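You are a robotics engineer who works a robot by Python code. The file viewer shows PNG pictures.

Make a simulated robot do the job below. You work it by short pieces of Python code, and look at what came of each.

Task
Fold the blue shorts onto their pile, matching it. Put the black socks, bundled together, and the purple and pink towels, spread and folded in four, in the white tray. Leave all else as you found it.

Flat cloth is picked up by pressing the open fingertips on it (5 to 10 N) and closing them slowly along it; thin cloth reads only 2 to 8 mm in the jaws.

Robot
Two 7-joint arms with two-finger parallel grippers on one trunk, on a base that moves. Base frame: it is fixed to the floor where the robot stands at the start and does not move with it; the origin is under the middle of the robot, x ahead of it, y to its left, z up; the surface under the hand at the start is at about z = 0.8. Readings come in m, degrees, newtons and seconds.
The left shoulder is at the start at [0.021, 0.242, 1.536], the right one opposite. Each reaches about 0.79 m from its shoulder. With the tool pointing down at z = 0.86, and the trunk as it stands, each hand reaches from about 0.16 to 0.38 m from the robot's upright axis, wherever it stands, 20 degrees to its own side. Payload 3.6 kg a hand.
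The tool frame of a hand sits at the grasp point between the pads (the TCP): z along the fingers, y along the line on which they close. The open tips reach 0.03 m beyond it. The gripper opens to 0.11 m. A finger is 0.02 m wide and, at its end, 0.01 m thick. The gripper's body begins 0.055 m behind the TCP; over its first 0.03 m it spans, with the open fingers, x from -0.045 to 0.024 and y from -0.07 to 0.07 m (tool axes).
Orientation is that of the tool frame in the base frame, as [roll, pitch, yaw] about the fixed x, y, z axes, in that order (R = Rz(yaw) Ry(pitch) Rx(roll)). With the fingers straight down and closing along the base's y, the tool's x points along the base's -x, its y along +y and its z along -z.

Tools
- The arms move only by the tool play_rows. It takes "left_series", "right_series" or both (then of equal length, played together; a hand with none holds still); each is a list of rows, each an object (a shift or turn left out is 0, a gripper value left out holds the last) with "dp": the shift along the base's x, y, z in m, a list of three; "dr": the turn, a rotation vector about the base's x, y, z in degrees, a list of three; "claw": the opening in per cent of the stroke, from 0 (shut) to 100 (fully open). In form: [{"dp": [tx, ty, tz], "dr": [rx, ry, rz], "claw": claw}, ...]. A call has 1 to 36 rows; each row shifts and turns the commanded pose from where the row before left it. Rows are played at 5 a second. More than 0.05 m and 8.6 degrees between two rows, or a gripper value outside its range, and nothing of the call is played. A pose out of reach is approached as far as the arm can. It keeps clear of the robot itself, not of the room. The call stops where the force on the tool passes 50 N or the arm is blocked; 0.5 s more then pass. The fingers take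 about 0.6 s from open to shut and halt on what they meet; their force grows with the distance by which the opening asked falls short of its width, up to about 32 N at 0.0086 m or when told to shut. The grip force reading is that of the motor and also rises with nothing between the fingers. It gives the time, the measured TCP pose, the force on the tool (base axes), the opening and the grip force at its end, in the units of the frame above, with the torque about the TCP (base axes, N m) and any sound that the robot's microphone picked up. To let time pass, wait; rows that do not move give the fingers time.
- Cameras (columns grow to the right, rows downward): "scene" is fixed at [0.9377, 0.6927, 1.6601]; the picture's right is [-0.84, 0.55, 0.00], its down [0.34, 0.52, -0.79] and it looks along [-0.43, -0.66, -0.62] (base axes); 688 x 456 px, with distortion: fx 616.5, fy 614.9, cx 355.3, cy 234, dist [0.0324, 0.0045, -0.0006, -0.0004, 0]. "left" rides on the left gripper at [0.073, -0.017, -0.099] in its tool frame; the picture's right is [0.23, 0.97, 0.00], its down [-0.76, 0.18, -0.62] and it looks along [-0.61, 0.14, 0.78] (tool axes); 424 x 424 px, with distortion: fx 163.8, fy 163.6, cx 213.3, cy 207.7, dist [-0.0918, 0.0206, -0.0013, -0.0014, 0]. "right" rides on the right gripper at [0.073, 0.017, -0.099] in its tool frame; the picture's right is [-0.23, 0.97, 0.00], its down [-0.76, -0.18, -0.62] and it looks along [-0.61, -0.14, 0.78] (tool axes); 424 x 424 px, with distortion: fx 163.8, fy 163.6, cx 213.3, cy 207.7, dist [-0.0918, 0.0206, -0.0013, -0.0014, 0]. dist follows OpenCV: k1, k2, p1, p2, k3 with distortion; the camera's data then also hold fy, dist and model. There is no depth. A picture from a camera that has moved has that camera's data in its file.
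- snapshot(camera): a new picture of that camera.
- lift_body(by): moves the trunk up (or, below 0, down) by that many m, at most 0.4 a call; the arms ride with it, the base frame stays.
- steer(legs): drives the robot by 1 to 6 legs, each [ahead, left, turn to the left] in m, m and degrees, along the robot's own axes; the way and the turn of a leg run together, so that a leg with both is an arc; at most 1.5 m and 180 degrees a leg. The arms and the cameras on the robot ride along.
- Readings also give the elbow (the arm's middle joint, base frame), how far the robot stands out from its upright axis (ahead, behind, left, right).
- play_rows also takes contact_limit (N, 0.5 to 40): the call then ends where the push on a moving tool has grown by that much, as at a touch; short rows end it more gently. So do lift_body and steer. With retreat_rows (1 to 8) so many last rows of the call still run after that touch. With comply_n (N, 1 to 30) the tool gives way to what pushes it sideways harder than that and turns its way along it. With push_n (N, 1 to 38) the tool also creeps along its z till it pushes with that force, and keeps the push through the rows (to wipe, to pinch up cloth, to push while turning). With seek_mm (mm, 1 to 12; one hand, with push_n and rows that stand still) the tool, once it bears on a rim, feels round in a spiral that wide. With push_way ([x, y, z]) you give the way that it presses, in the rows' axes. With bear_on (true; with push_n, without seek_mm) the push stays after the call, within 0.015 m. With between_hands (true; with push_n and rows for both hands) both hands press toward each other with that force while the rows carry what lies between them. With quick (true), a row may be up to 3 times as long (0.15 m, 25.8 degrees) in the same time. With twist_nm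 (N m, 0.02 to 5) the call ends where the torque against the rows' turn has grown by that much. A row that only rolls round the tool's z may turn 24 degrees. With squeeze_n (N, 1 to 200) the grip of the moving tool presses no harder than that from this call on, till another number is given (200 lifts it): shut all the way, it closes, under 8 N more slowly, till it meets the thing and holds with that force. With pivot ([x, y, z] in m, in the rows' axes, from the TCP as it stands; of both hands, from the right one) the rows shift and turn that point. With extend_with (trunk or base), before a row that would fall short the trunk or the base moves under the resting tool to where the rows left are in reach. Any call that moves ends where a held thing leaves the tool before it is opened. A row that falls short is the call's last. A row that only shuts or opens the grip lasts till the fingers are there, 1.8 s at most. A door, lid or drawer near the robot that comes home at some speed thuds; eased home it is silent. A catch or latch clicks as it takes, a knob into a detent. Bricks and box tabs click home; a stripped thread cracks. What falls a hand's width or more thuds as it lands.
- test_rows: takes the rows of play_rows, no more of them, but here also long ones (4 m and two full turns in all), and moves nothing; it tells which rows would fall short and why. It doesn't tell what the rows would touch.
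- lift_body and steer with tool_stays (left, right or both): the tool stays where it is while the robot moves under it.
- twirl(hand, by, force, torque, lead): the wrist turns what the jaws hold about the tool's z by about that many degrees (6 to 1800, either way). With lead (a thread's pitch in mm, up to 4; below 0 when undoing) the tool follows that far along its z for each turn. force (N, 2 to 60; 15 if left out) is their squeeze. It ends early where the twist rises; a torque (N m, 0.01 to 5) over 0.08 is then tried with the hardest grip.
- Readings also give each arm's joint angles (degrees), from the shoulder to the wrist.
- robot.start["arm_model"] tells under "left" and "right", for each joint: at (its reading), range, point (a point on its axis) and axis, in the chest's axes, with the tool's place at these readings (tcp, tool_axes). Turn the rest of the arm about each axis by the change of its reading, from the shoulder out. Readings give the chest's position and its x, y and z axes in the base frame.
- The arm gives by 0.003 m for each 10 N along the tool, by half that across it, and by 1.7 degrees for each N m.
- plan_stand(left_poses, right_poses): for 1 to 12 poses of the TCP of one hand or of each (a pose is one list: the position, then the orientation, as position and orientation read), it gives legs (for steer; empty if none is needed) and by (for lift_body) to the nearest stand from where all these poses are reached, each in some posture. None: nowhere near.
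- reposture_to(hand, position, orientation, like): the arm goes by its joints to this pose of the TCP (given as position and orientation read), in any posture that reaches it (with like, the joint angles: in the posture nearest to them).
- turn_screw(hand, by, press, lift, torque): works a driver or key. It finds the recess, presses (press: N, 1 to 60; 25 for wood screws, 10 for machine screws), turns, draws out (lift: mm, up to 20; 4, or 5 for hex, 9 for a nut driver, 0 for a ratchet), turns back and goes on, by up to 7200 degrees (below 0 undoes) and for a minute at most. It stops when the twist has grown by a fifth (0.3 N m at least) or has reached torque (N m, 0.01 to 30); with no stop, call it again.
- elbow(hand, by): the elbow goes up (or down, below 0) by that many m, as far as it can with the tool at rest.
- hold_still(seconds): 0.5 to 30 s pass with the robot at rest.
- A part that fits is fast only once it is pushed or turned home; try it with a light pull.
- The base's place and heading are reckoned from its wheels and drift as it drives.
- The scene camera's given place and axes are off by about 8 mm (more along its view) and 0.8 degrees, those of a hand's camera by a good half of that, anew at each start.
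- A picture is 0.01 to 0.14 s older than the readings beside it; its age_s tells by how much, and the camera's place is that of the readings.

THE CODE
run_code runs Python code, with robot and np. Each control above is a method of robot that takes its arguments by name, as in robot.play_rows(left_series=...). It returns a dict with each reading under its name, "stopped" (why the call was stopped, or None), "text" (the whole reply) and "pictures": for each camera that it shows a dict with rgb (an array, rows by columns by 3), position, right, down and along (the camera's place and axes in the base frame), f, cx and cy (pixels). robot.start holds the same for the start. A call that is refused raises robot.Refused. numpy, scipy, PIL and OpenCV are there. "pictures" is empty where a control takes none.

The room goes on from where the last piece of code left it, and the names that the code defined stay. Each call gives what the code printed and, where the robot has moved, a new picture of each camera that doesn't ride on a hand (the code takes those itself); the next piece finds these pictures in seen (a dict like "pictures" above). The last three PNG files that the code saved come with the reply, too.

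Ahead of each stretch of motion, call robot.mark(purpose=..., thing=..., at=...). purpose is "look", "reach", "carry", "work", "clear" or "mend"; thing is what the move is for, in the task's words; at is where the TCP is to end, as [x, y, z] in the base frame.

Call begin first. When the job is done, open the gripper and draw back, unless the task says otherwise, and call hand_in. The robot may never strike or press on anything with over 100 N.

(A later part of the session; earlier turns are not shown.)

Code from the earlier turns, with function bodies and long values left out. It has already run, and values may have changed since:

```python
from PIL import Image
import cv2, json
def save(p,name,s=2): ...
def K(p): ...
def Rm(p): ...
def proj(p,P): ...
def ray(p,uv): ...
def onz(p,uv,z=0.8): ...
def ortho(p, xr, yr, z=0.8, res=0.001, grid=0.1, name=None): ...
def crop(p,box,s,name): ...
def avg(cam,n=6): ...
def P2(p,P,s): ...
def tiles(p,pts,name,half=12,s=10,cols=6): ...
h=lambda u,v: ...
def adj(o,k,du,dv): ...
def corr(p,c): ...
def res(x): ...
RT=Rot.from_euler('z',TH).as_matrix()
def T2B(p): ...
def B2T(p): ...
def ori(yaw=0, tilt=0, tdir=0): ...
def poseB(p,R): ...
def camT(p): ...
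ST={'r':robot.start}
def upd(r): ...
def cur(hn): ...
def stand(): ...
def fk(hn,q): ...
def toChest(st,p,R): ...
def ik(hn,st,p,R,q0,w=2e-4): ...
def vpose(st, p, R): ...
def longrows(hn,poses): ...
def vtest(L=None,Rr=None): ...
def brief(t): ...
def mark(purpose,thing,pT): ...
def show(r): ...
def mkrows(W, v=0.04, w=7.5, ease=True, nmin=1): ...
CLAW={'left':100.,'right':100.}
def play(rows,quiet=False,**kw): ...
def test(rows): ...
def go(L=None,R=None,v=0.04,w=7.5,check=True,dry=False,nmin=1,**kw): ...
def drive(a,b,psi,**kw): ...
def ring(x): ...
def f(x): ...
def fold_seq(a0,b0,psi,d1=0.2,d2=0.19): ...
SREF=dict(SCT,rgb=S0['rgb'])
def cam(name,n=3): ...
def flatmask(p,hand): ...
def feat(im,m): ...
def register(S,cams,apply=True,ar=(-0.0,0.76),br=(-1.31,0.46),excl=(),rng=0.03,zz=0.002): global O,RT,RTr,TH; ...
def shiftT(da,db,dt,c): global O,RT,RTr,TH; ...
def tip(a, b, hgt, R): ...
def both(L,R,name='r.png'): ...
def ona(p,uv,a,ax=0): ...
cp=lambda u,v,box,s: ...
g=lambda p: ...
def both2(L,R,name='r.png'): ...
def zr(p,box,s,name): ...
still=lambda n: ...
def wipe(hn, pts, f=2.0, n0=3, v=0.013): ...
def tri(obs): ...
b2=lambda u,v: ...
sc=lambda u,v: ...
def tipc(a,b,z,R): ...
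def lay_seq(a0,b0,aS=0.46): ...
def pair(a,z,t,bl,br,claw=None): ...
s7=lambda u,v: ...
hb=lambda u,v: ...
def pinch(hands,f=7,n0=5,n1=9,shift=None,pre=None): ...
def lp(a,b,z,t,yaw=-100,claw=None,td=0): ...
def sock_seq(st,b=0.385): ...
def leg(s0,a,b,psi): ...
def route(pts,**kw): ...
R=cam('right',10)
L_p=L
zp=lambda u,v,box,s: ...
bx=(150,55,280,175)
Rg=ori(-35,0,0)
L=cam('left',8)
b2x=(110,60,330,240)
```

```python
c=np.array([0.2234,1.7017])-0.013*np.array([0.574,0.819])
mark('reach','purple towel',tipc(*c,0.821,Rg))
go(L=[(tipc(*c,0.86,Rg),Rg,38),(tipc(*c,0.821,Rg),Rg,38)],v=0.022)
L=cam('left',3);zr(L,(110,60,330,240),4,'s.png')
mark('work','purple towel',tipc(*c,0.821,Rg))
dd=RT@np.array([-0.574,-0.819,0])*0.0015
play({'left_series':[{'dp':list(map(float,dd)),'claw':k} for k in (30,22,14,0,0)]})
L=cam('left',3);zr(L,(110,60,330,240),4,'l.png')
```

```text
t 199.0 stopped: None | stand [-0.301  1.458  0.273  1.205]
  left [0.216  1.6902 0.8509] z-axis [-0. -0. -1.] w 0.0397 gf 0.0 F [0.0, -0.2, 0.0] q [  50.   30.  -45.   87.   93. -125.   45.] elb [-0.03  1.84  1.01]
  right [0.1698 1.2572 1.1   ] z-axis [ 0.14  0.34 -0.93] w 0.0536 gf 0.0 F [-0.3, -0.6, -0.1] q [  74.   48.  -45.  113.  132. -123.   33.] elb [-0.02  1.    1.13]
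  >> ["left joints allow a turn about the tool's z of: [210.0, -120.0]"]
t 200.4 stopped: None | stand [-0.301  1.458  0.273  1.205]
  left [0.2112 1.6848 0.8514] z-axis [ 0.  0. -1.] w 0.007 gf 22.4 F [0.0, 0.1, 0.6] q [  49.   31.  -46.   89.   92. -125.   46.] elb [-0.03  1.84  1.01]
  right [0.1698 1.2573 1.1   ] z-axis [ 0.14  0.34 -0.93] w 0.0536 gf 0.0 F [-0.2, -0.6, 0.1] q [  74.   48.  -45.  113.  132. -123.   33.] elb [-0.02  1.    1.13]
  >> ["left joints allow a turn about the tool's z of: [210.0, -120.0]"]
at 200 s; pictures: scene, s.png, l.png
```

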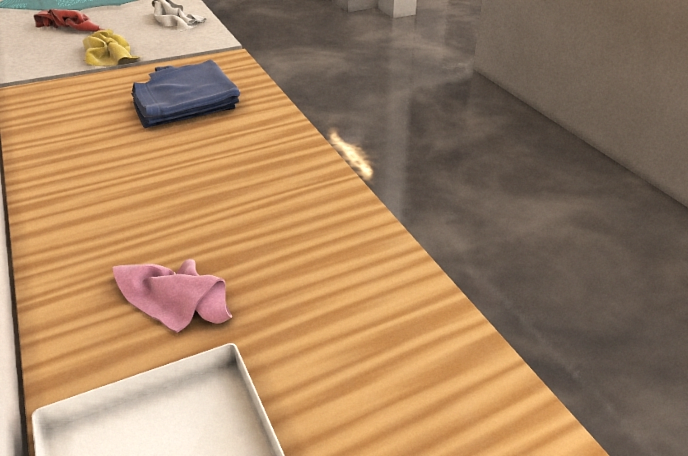

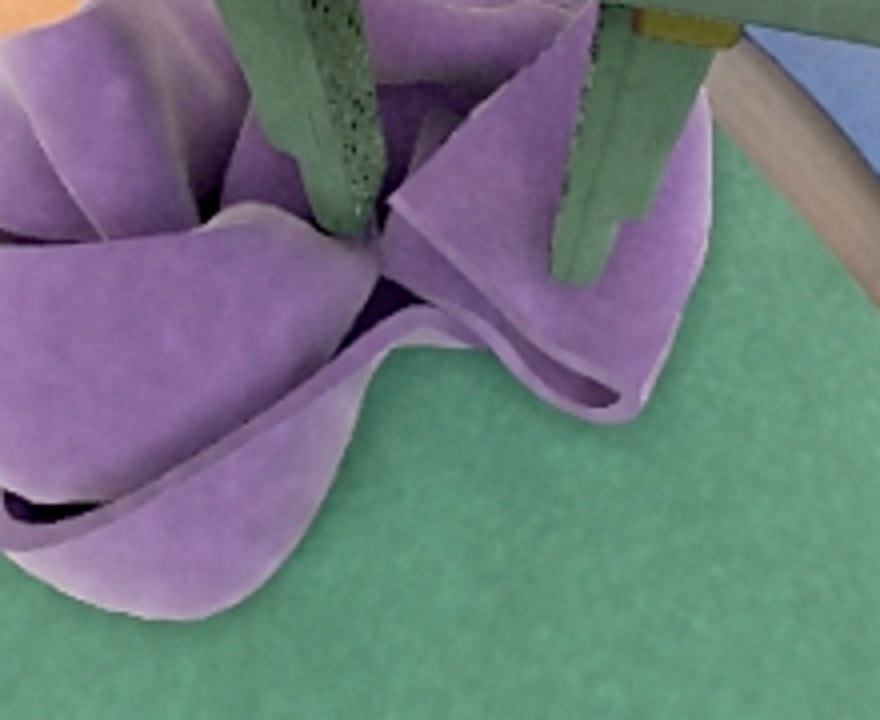

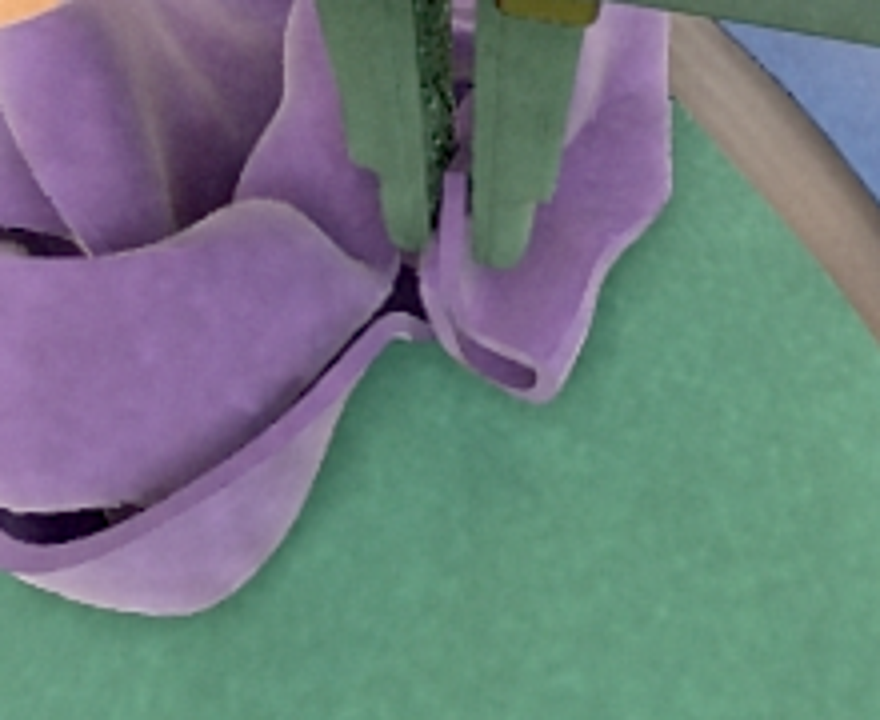

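```python
R1=ori(-35,15,-35);R2=ori(-45,55,-45)
mark('carry','purple towel',tipc(0.22,1.62,1.24,R2))
go(L=[(tipc(0.225,1.695,0.93,Rg),Rg,None),(tipc(0.25,1.69,1.10,R1),R1,None),(tipc(0.24,1.62,1.245,R2),R2,None)],v=0.03,w=6)
r=upd(robot.hold_still(seconds=1.0))
L=cam('left',2);R=cam('right',2);both(L,g(R));
```

```text
t 204.4 stopped: None | stand [-0.301  1.458  0.273  1.206]
  left [0.2228 1.6378 1.2623] z-axis [ 0.58 -0.57 -0.58] w 0.0067 gf 21.6 F [0.4, -0.3, -0.4] q [  73.   31.  -16.  112.  114. -124.   52.] elb [0.03 1.85 1.12]
  right [0.1699 1.2573 1.1001] z-axis [ 0.14  0.34 -0.93] w 0.0536 gf 0.0 F [-0.1, -0.6, 0.0] q [  74.   48.  -45.  113.  132. -123.   33.] elb [-0.02  1.    1.13]
  >> ["left joints allow a turn about the tool's z of: [240.0, -130.0]"]
at 206 s; pictures: scene, r.png
```

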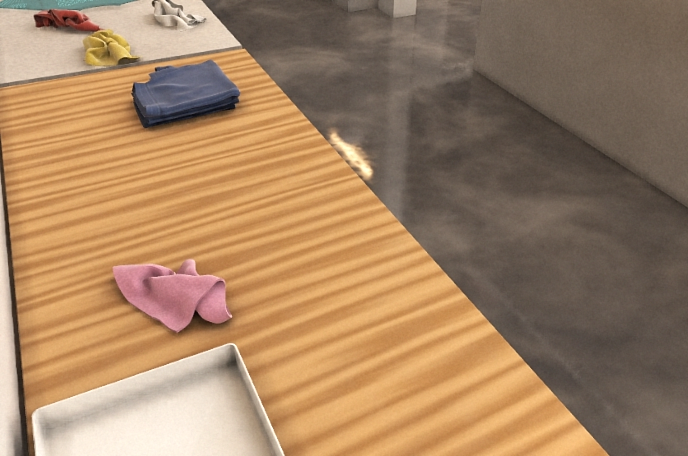

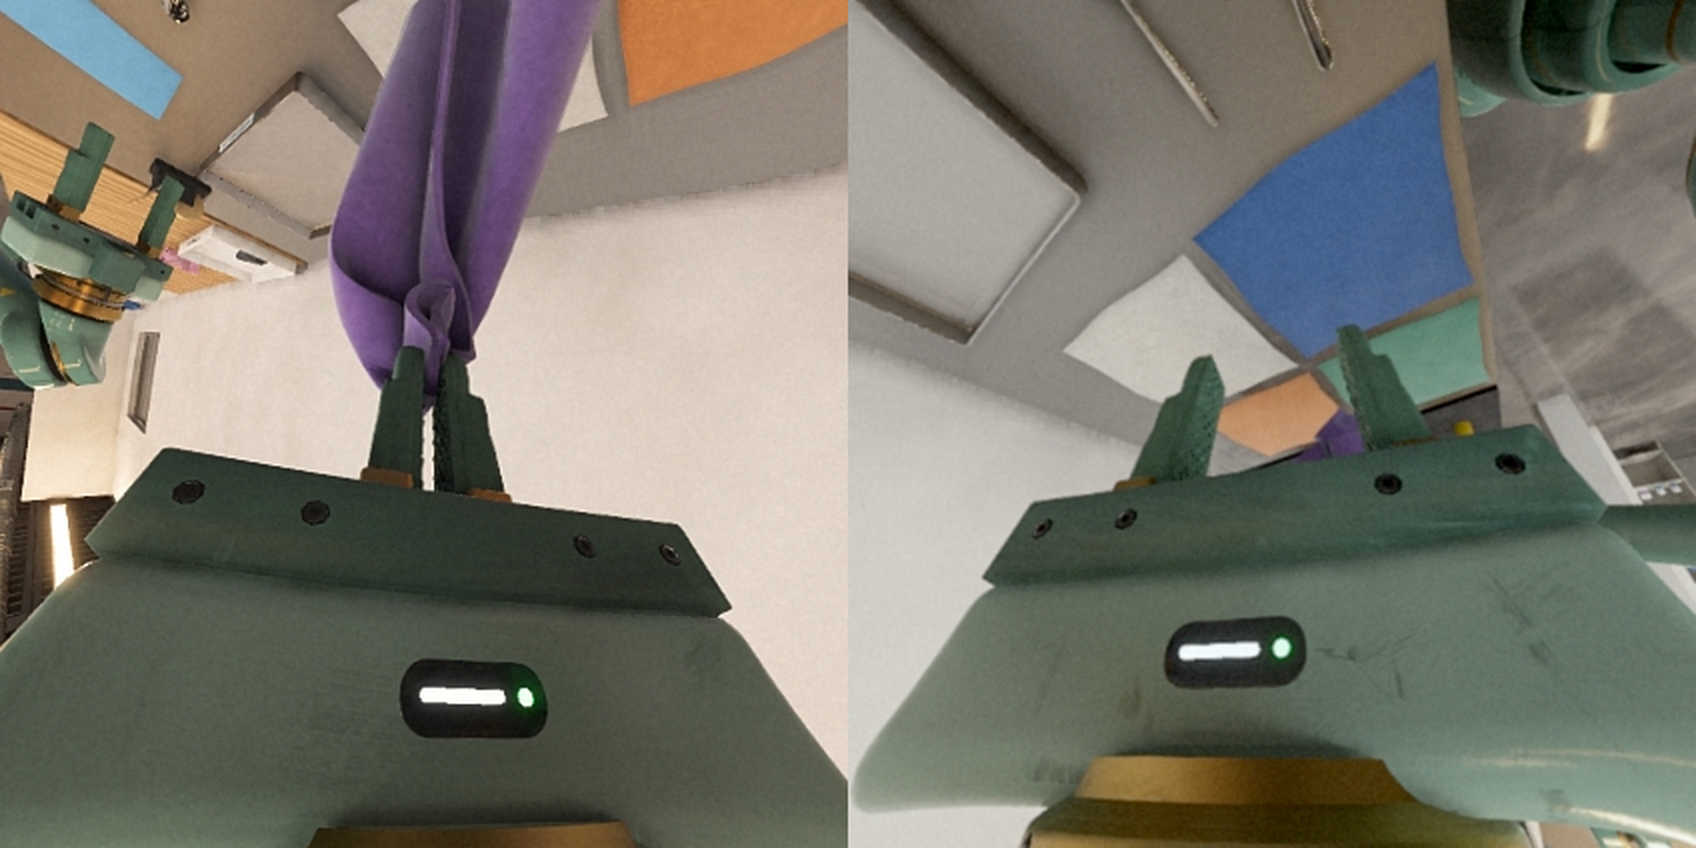

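```python
print(stand(),cur('left')[0],cur('right')[0],ST['r']['left_width'],CLAW)
R=cam('right',2);L=cam('left',2)
print('bottom',ona(R,[hb(1340,410)],1.62,1))
for p in [(0.25,0.1,1.3),(0.25,0.1,0.9),(0.25,-0.1,1.3),(0.25,-0.1,0.9),(0.25,-0.3,1.3),(0.3,0.0,1.25)]: print(p,proj(SREF,p).round())
R3=ori(-55,70,-55)
go(L=[(tipc(0.17,1.55,1.37,R3),R3,None)],dry=True)
both(L,g(R))
```

```text
(np.float64(-0.30070530076237273), np.float64(1.4581571148262178), np.float64(0.2733436611761002), 1.2056) [0.2228 1.6379 1.2618] [0.1698 1.2573 1.1   ] 0.0067 {'left': 0, 'right': 50.0}
bottom [[0.2695 1.62   0.901 ]]
(0.25, 0.1, 1.3) [[361.  91.]]
(0.25, 0.1, 0.9) [[358. 306.]]
(0.25, -0.1, 1.3) [[303.  39.]]
(0.25, -0.1, 0.9) [[313. 240.]]
(0.25, -0.3, 1.3) [[260.   0.]]
(0.3, 0.0, 1.25) [[299. 102.]]
5 rows: every row is in reach
at 209 s; pictures: scene, r.png
```

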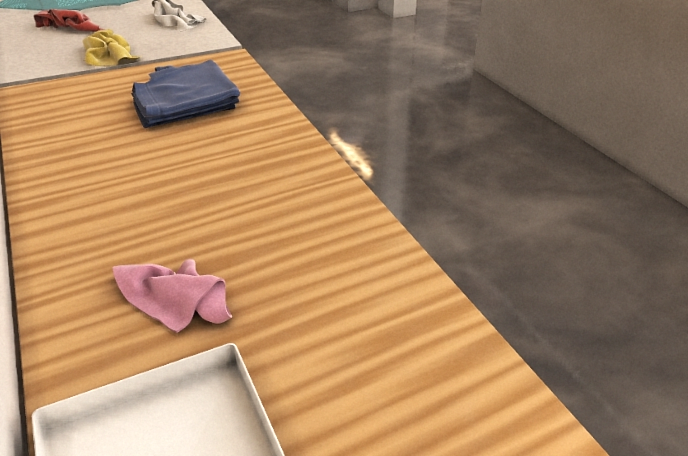

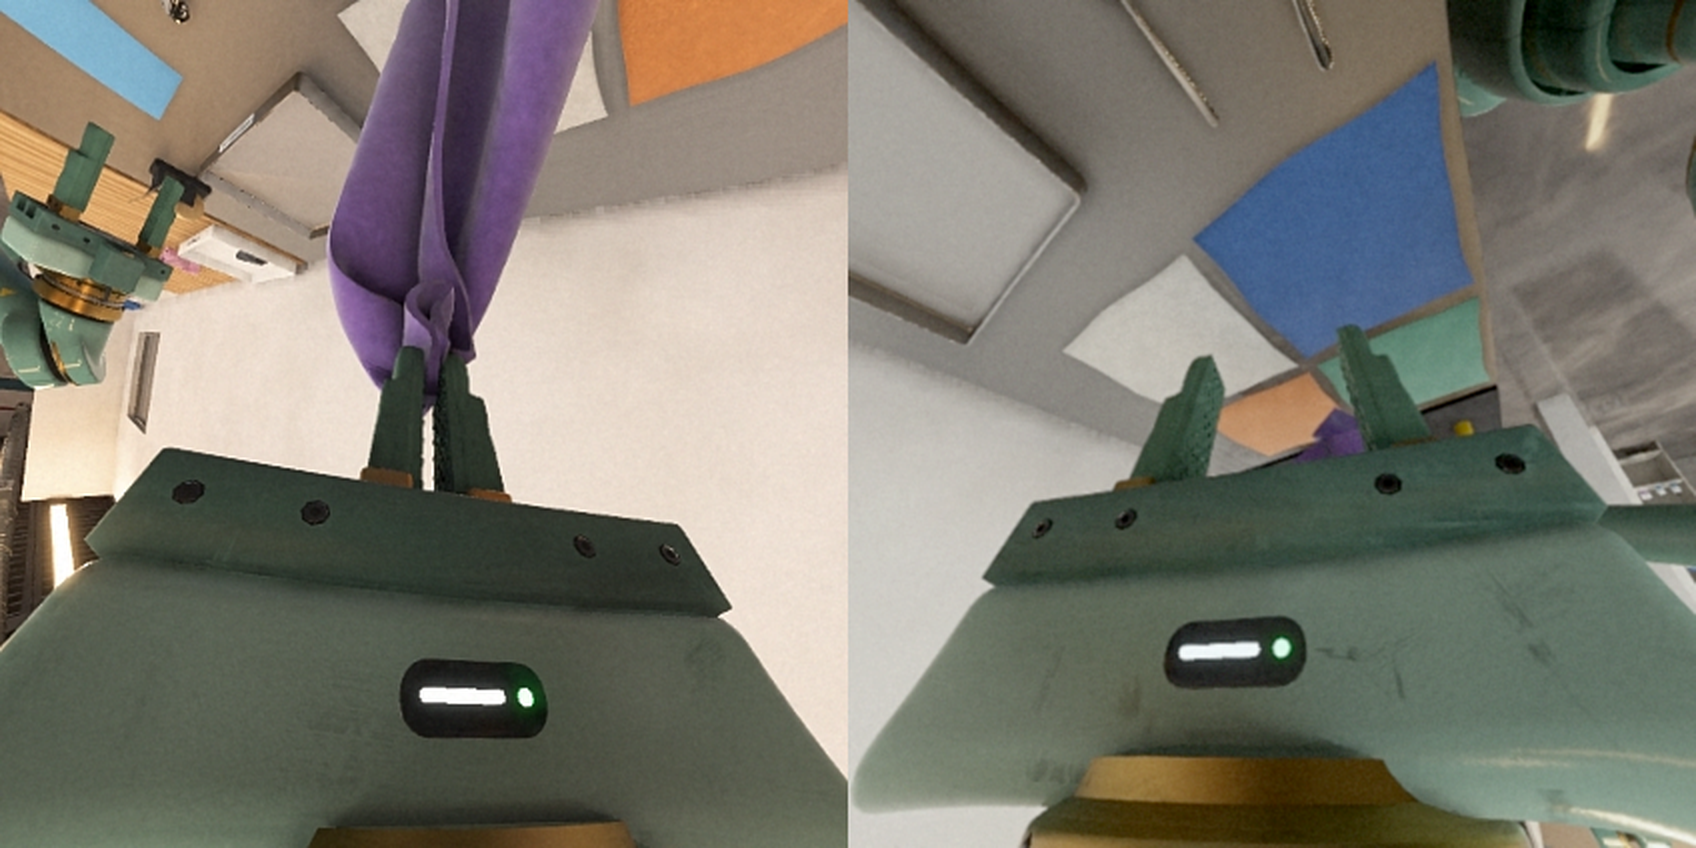

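```python
mark('carry','purple towel',tipc(0.17,1.55,1.37,R3))
RRv=ori(72,68,72)
go(L=[(tipc(0.17,1.55,1.37,R3),R3,None)],R=[([0.11,1.29,1.17],RRv,60)],v=0.03,w=6,quiet=True)
mark('carry','purple towel',[0.24,0.16,1.38])
r=route([(-0.31,0.2,0),(-0.235,0.05,0)])
S=cam('scene',1);L=cam('left',1);R=cam('right',1);both(L,g(R));save(S,'s.png')
```

```text
t 220.5 stopped: None | stand [-0.222  0.111  0.873  1.206]
  left [0.2281 0.2328 1.3805] z-axis [ 0.55 -0.77 -0.34] w 0.0067 gf 21.1 F [0.4, -0.3, -0.4] q [  86.   23.  -14.  115.  116. -117.   57.] elb [0.13 0.47 1.17]
  right [ 0.1865 -0.0509  1.1701] z-axis [ 0.28  0.88 -0.37] w 0.0658 gf 0.1 F [-1.3, -1.4, 0.3] q [ 38.  47.  -3. 131. 125. -86.   9.] elb [-0.02 -0.35  1.03]
at 221 s; pictures: scene, r.png, s.png
```

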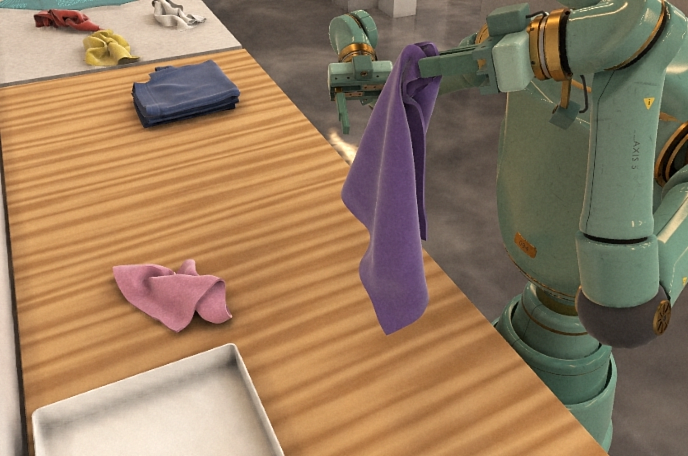

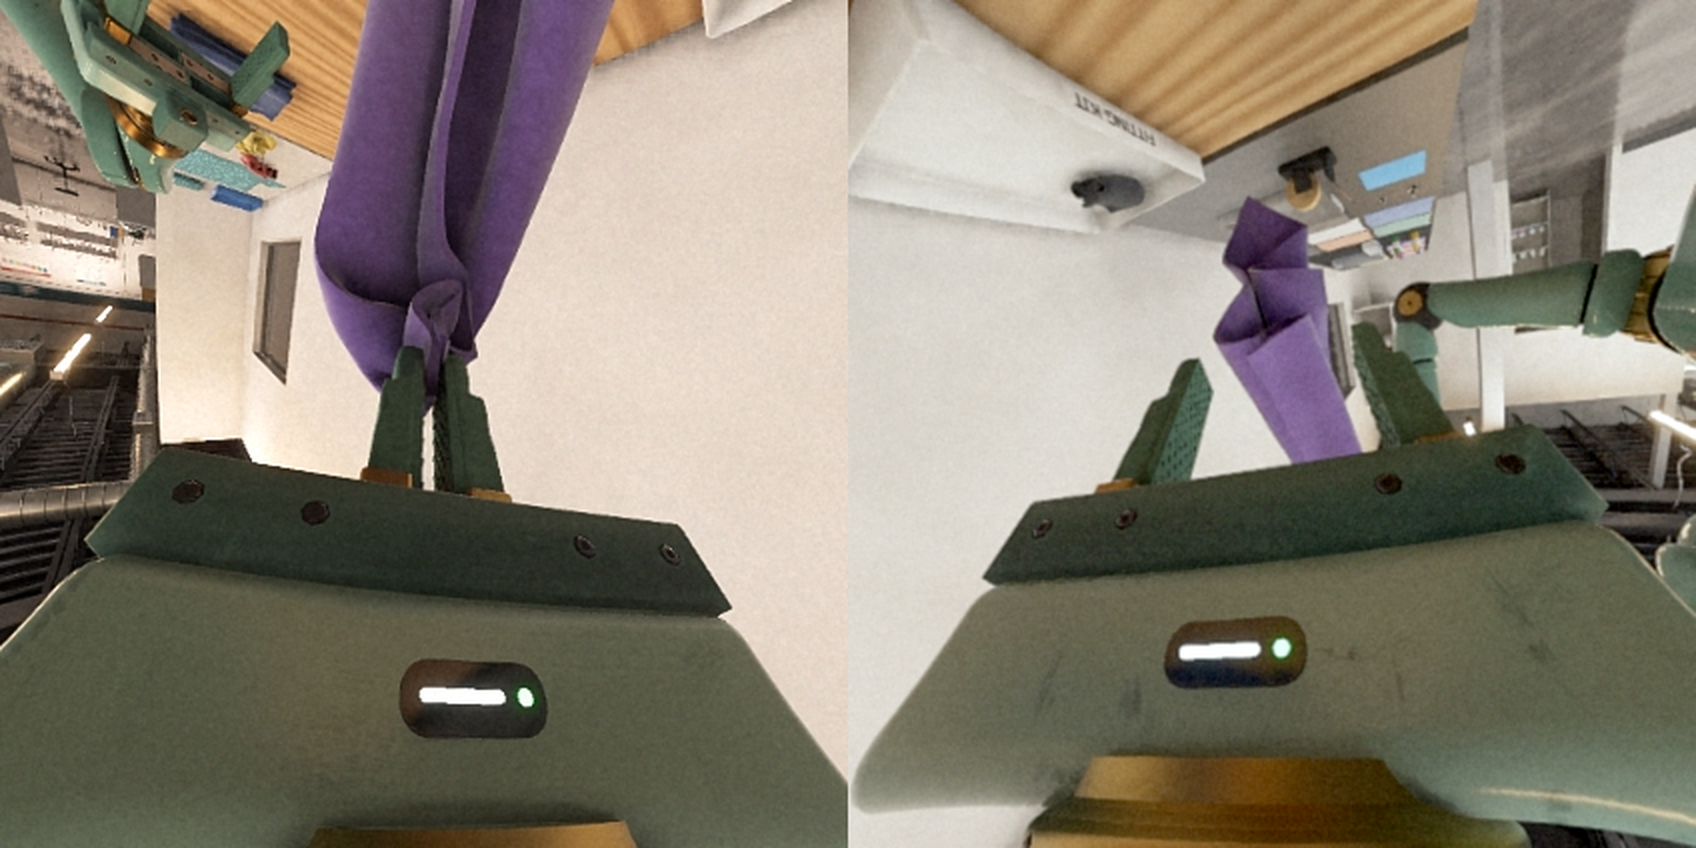

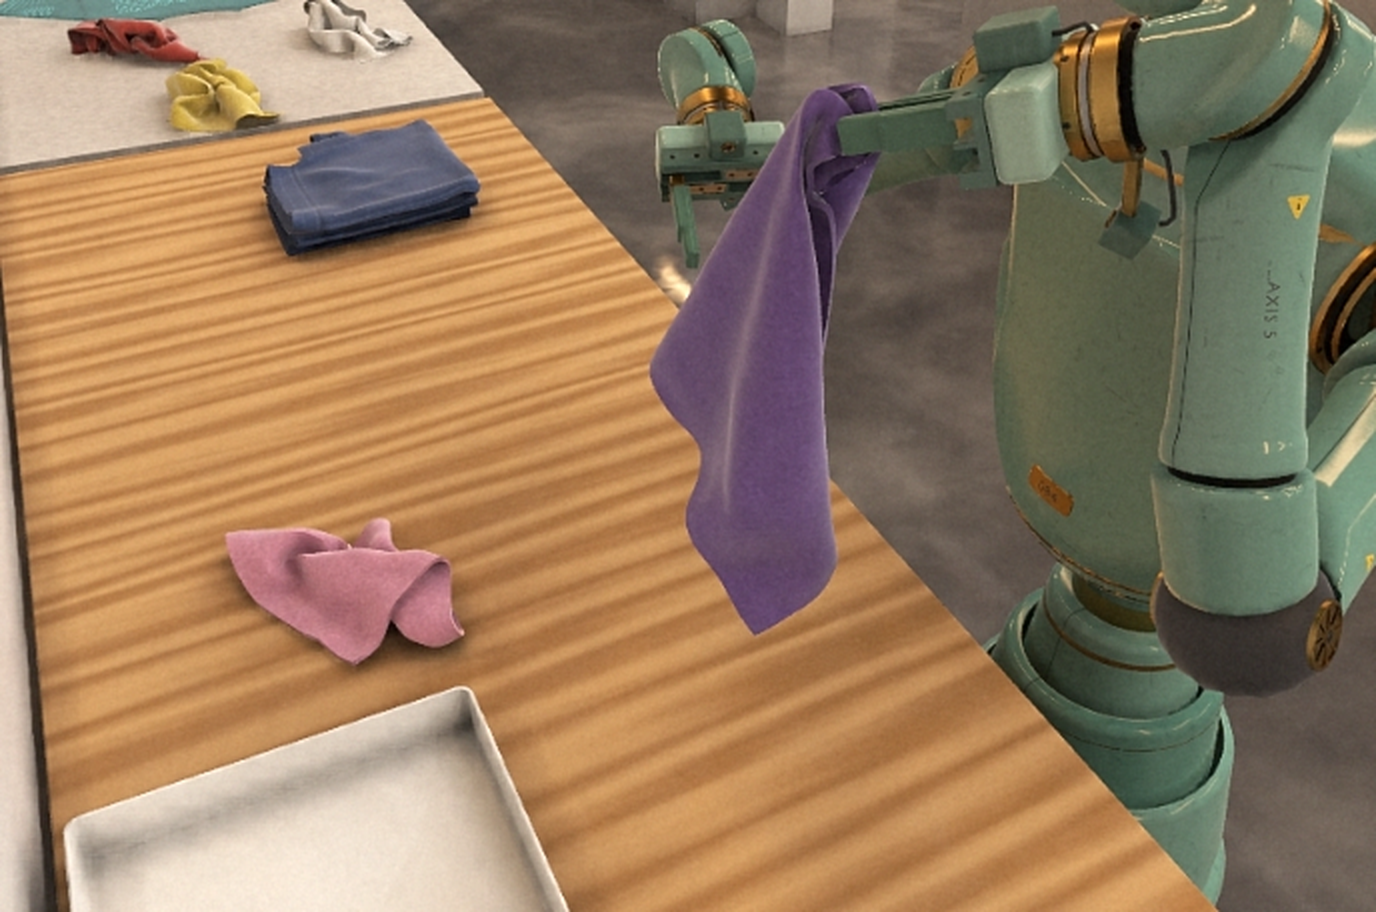

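```python
r=upd(robot.hold_still(seconds=2.0))
S=cam('scene',1);L=cam('left',1);R=cam('right',1)
def tipsT(hn):
    p,R_=cur(hn); w=ST['r'][hn+'_width']/2+0.005
    return [p+R_.apply([0,s*w,0.03]) for s in(-1,1)]
im=cv2.resize(g(S)['rgb'],None,fx=4,fy=4,interpolation=cv2.INTER_CUBIC)
for hn in('left','right'):
    for c in P2(S,tipsT(hn),4): cv2.circle(im,tuple(map(int,c)),4,(255,0,0),-1)
Image.fromarray(im[100:1400,1200:2000]).save('s.png')
zr(R,(150,85,280,240),8,'r.png')
register(SREF,{'right':R},apply=False,rng=0.045,excl=[(0.4,0.65,-0.35,-0.03),(-0.1,0.46,-0.06,0.34)])
ortho(g(R),(-0.05,0.85),(-0.2,0.6),z=0.846,res=0.001,grid=0.05,name='l.png');
```

```text
register: da -0.0440 db -0.0201 dpsi 0.08 about [0.2624 0.4045] ncc 0.93 10724
at 226 s; pictures: scene, s.png, r.png, l.png
```

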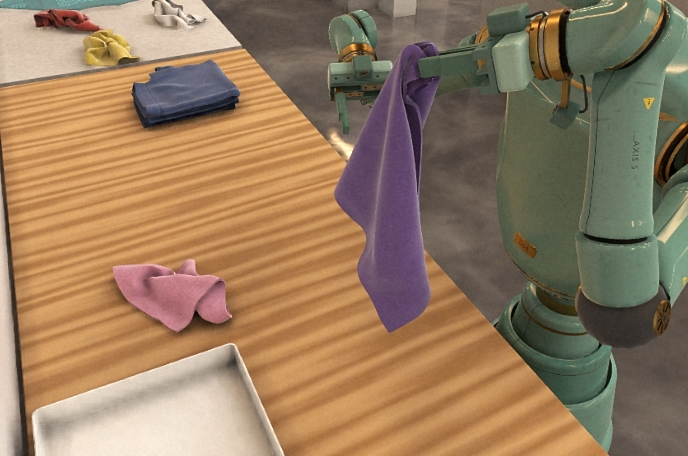

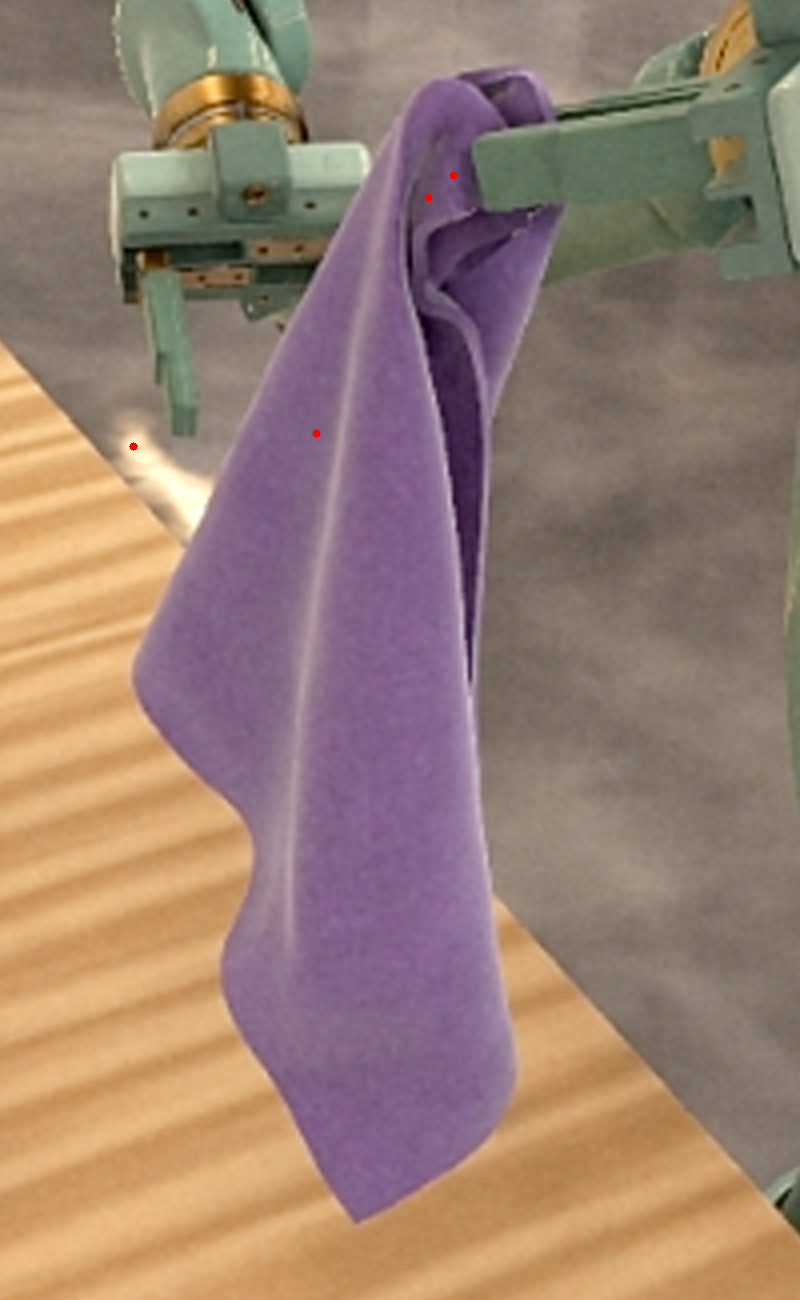

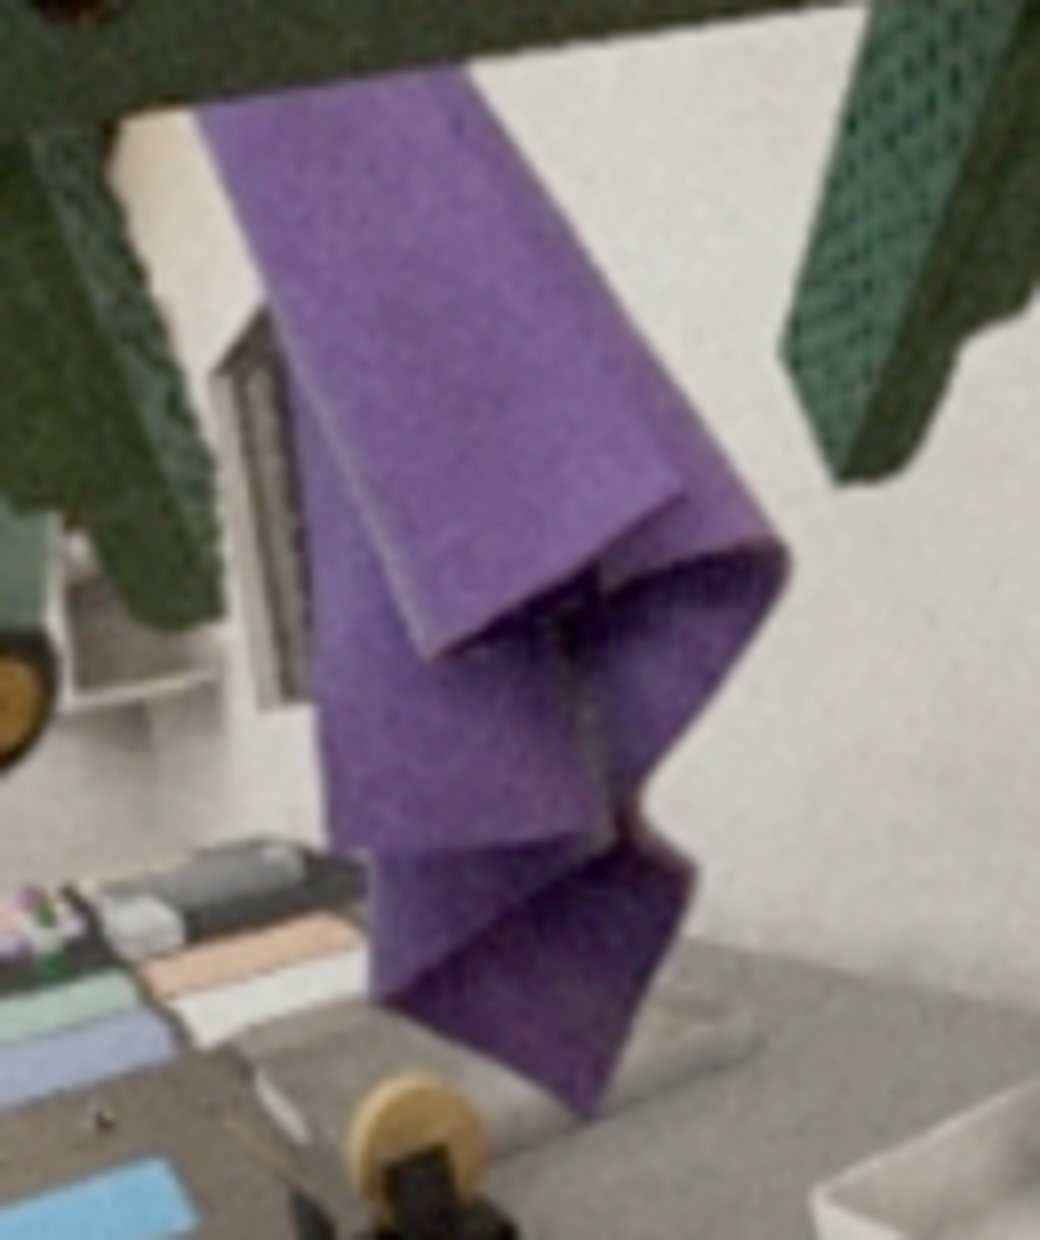

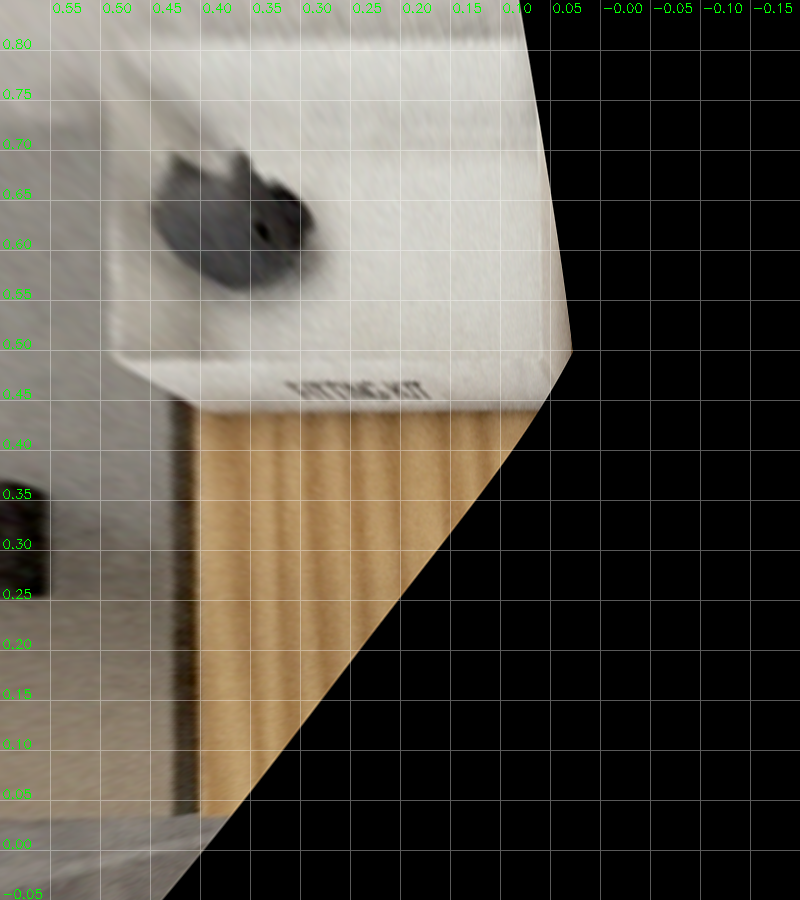

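```python
shiftT(-0.033,-0.021,0,np.array([0.3,0.2]))
def cmask(p,col):
    hsv=cv2.cvtColor(cv2.GaussianBlur(p['rgb'],(0,0),0.7),cv2.COLOR_RGB2HSV).astype(int); H,Sa,V=hsv[...,0],hsv[...,1],hsv[...,2]
    m=((H>124)&(H<155)&(Sa>60)&(V>18)) if col=='purple' else (((H>155)|(H<2))&(Sa>50)&(V>40))
    m=cv2.morphologyEx(m.astype(np.uint8),cv2.MORPH_OPEN,np.ones((2,2),np.uint8))
    n,lab,st,_=cv2.connectedComponentsWithStats(m)
    return lab==(1+np.argmax(st[1:,4])) if n>1 else m>0
def lowest(p,col,axis_pt):
    v,u=np.nonzero(cmask(p,col)); d=ray(p,np.c_[u,v]); dist=np.linalg.norm(np.array(axis_pt[:2])-p['position'][:2])
    z=p['position'][2]+d[:,2]/np.linalg.norm(d[:,:2],axis=1)*dist; i=np.argsort(z)[:3]; return (u[i].mean(),v[i].mean())
ax=tipsT('left')[0]; X=[]
for i in range(8):
    S=cam('scene',1);R=cam('right',1); P,e=tri([(S,lowest(S,'purple',ax)),(R,lowest(R,'purple',ax))]); X.append(P); print(P,e)
print(np.mean(X,0),ax,stand())
print(proj(S,tipsT('right'))*4-[1200,100],proj(S,tipsT('left'))*4-[1200,100])
im=cv2.resize(g(S)['rgb'],None,fx=4,fy=4,interpolation=cv2.INTER_CUBIC); Image.fromarray(im[100:1400,1200:2000]).save('s.png')
zr(R,(150,85,280,240),8,'r.png')
```

```text
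[0.2678 0.2476 0.997 ] [0.0031, 0.0031]
[0.2663 0.2459 0.9972] [0.005, 0.005]
[0.2668 0.2458 0.9969] [0.003, 0.003]
[0.2672 0.2462 0.9975] [0.003, 0.003]
[0.2678 0.2472 0.9987] [0.0029, 0.0029]
[0.2672 0.2462 0.9975] [0.003, 0.003]
[0.2674 0.2453 0.9969] [0.0037, 0.0037]
[0.2677 0.2458 0.9974] [0.0037, 0.0037]
[0.2673 0.2463 0.9974] [0.205  0.1835 1.3704] (np.float64(-0.25536289505562515), np.float64(0.08970304233688821), np.float64(0.8733436611760999), 1.2059)
[[183.092  405.0565]
 [361.3534 392.9246]] [[512.9764 127.7972]
 [490.1267 147.9102]]
at 229 s; pictures: s.png, r.png
```

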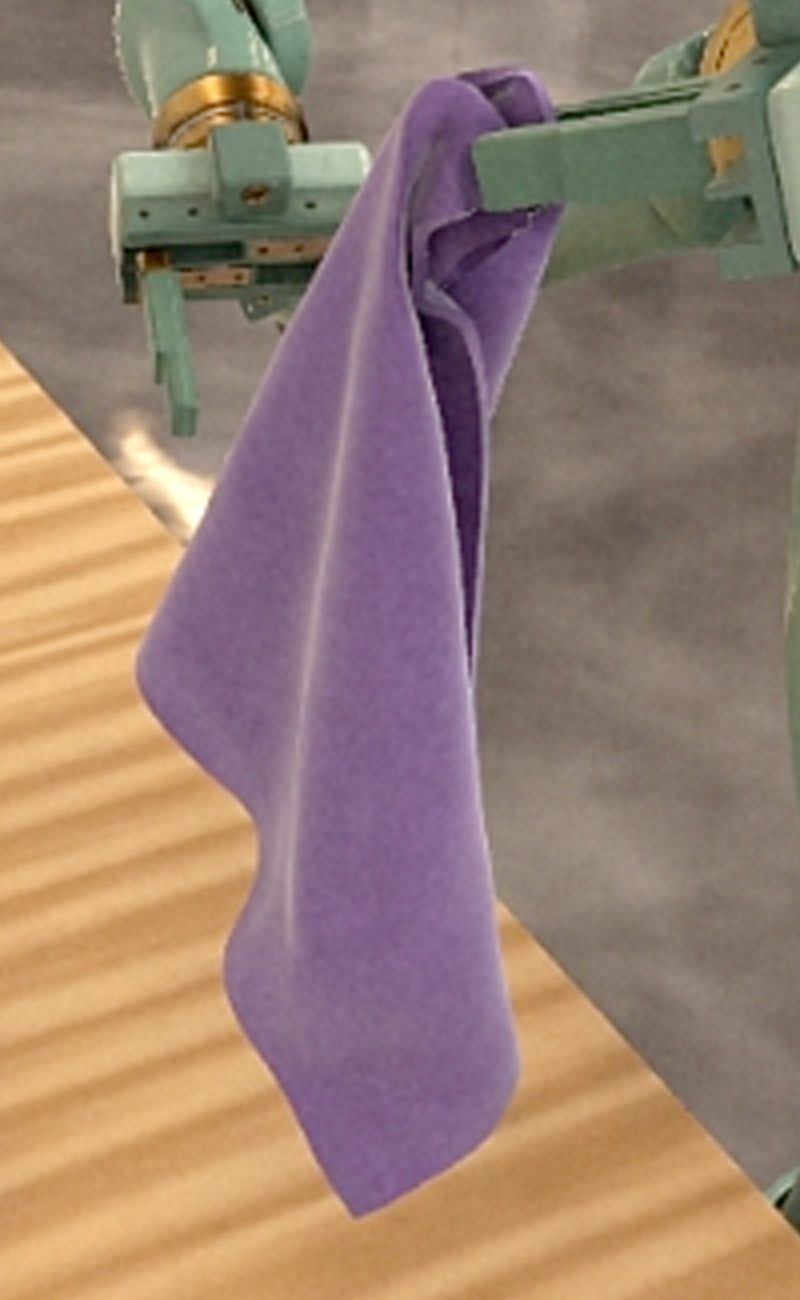

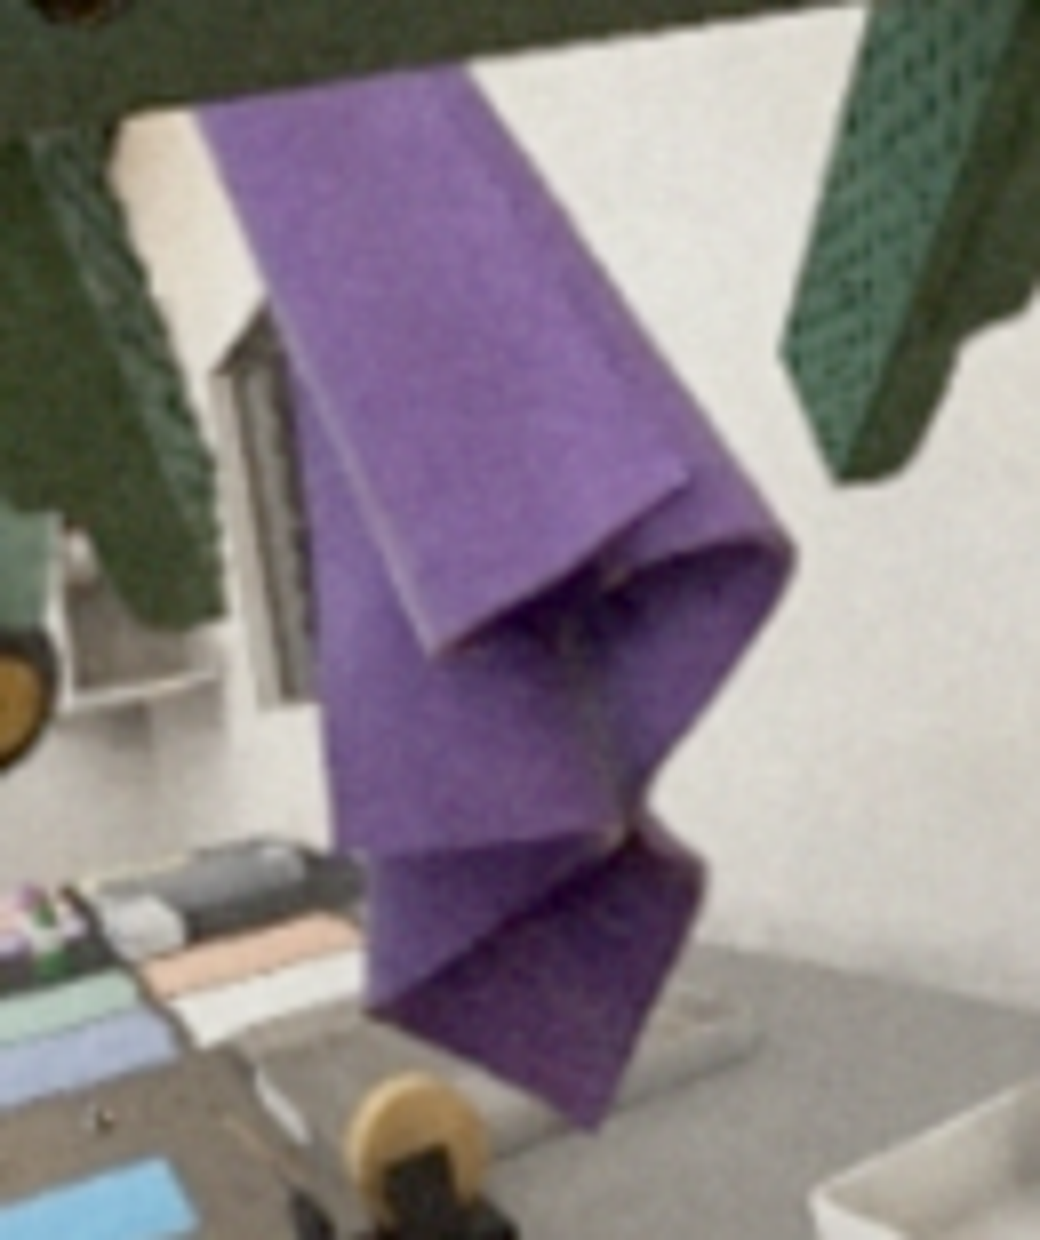

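```python
S=cam('scene',1); 
print(stand(), tipsT('left'), tipsT('right'))
```

```text
(np.float64(-0.25536289505562515), np.float64(0.08970304233688821), np.float64(0.8733436611760999), 1.2059) [array([0.205 , 0.1835, 1.3704]), array([0.2186, 0.1932, 1.3704])] [array([ 0.1983, -0.0571,  1.1588]), array([ 0.126 , -0.0343,  1.1588])]
at 229 s; pictures: none, as the robot has not moved
```

```python
S=cam('scene',3); Lp=cam('left',3); Rp=cam('right',3)
save(g(S),'s.png',2); save(g(Rp),'r.png',2); save(g(Lp),'l.png',2)
print(S['position'],Rp['position'],Lp['position'])
print(cur('left')[0],cur('right')[0],CLAW)
```

```text
[0.5926 0.7723 1.6598] [ 0.1023 -0.18    1.1415] [0.1129 0.2959 1.3441]
[0.1955 0.2114 1.3805] [ 0.1538 -0.0723  1.17  ] {'left': 0, 'right': 60.0}
at 229 s; pictures: s.png, r.png, l.png
```

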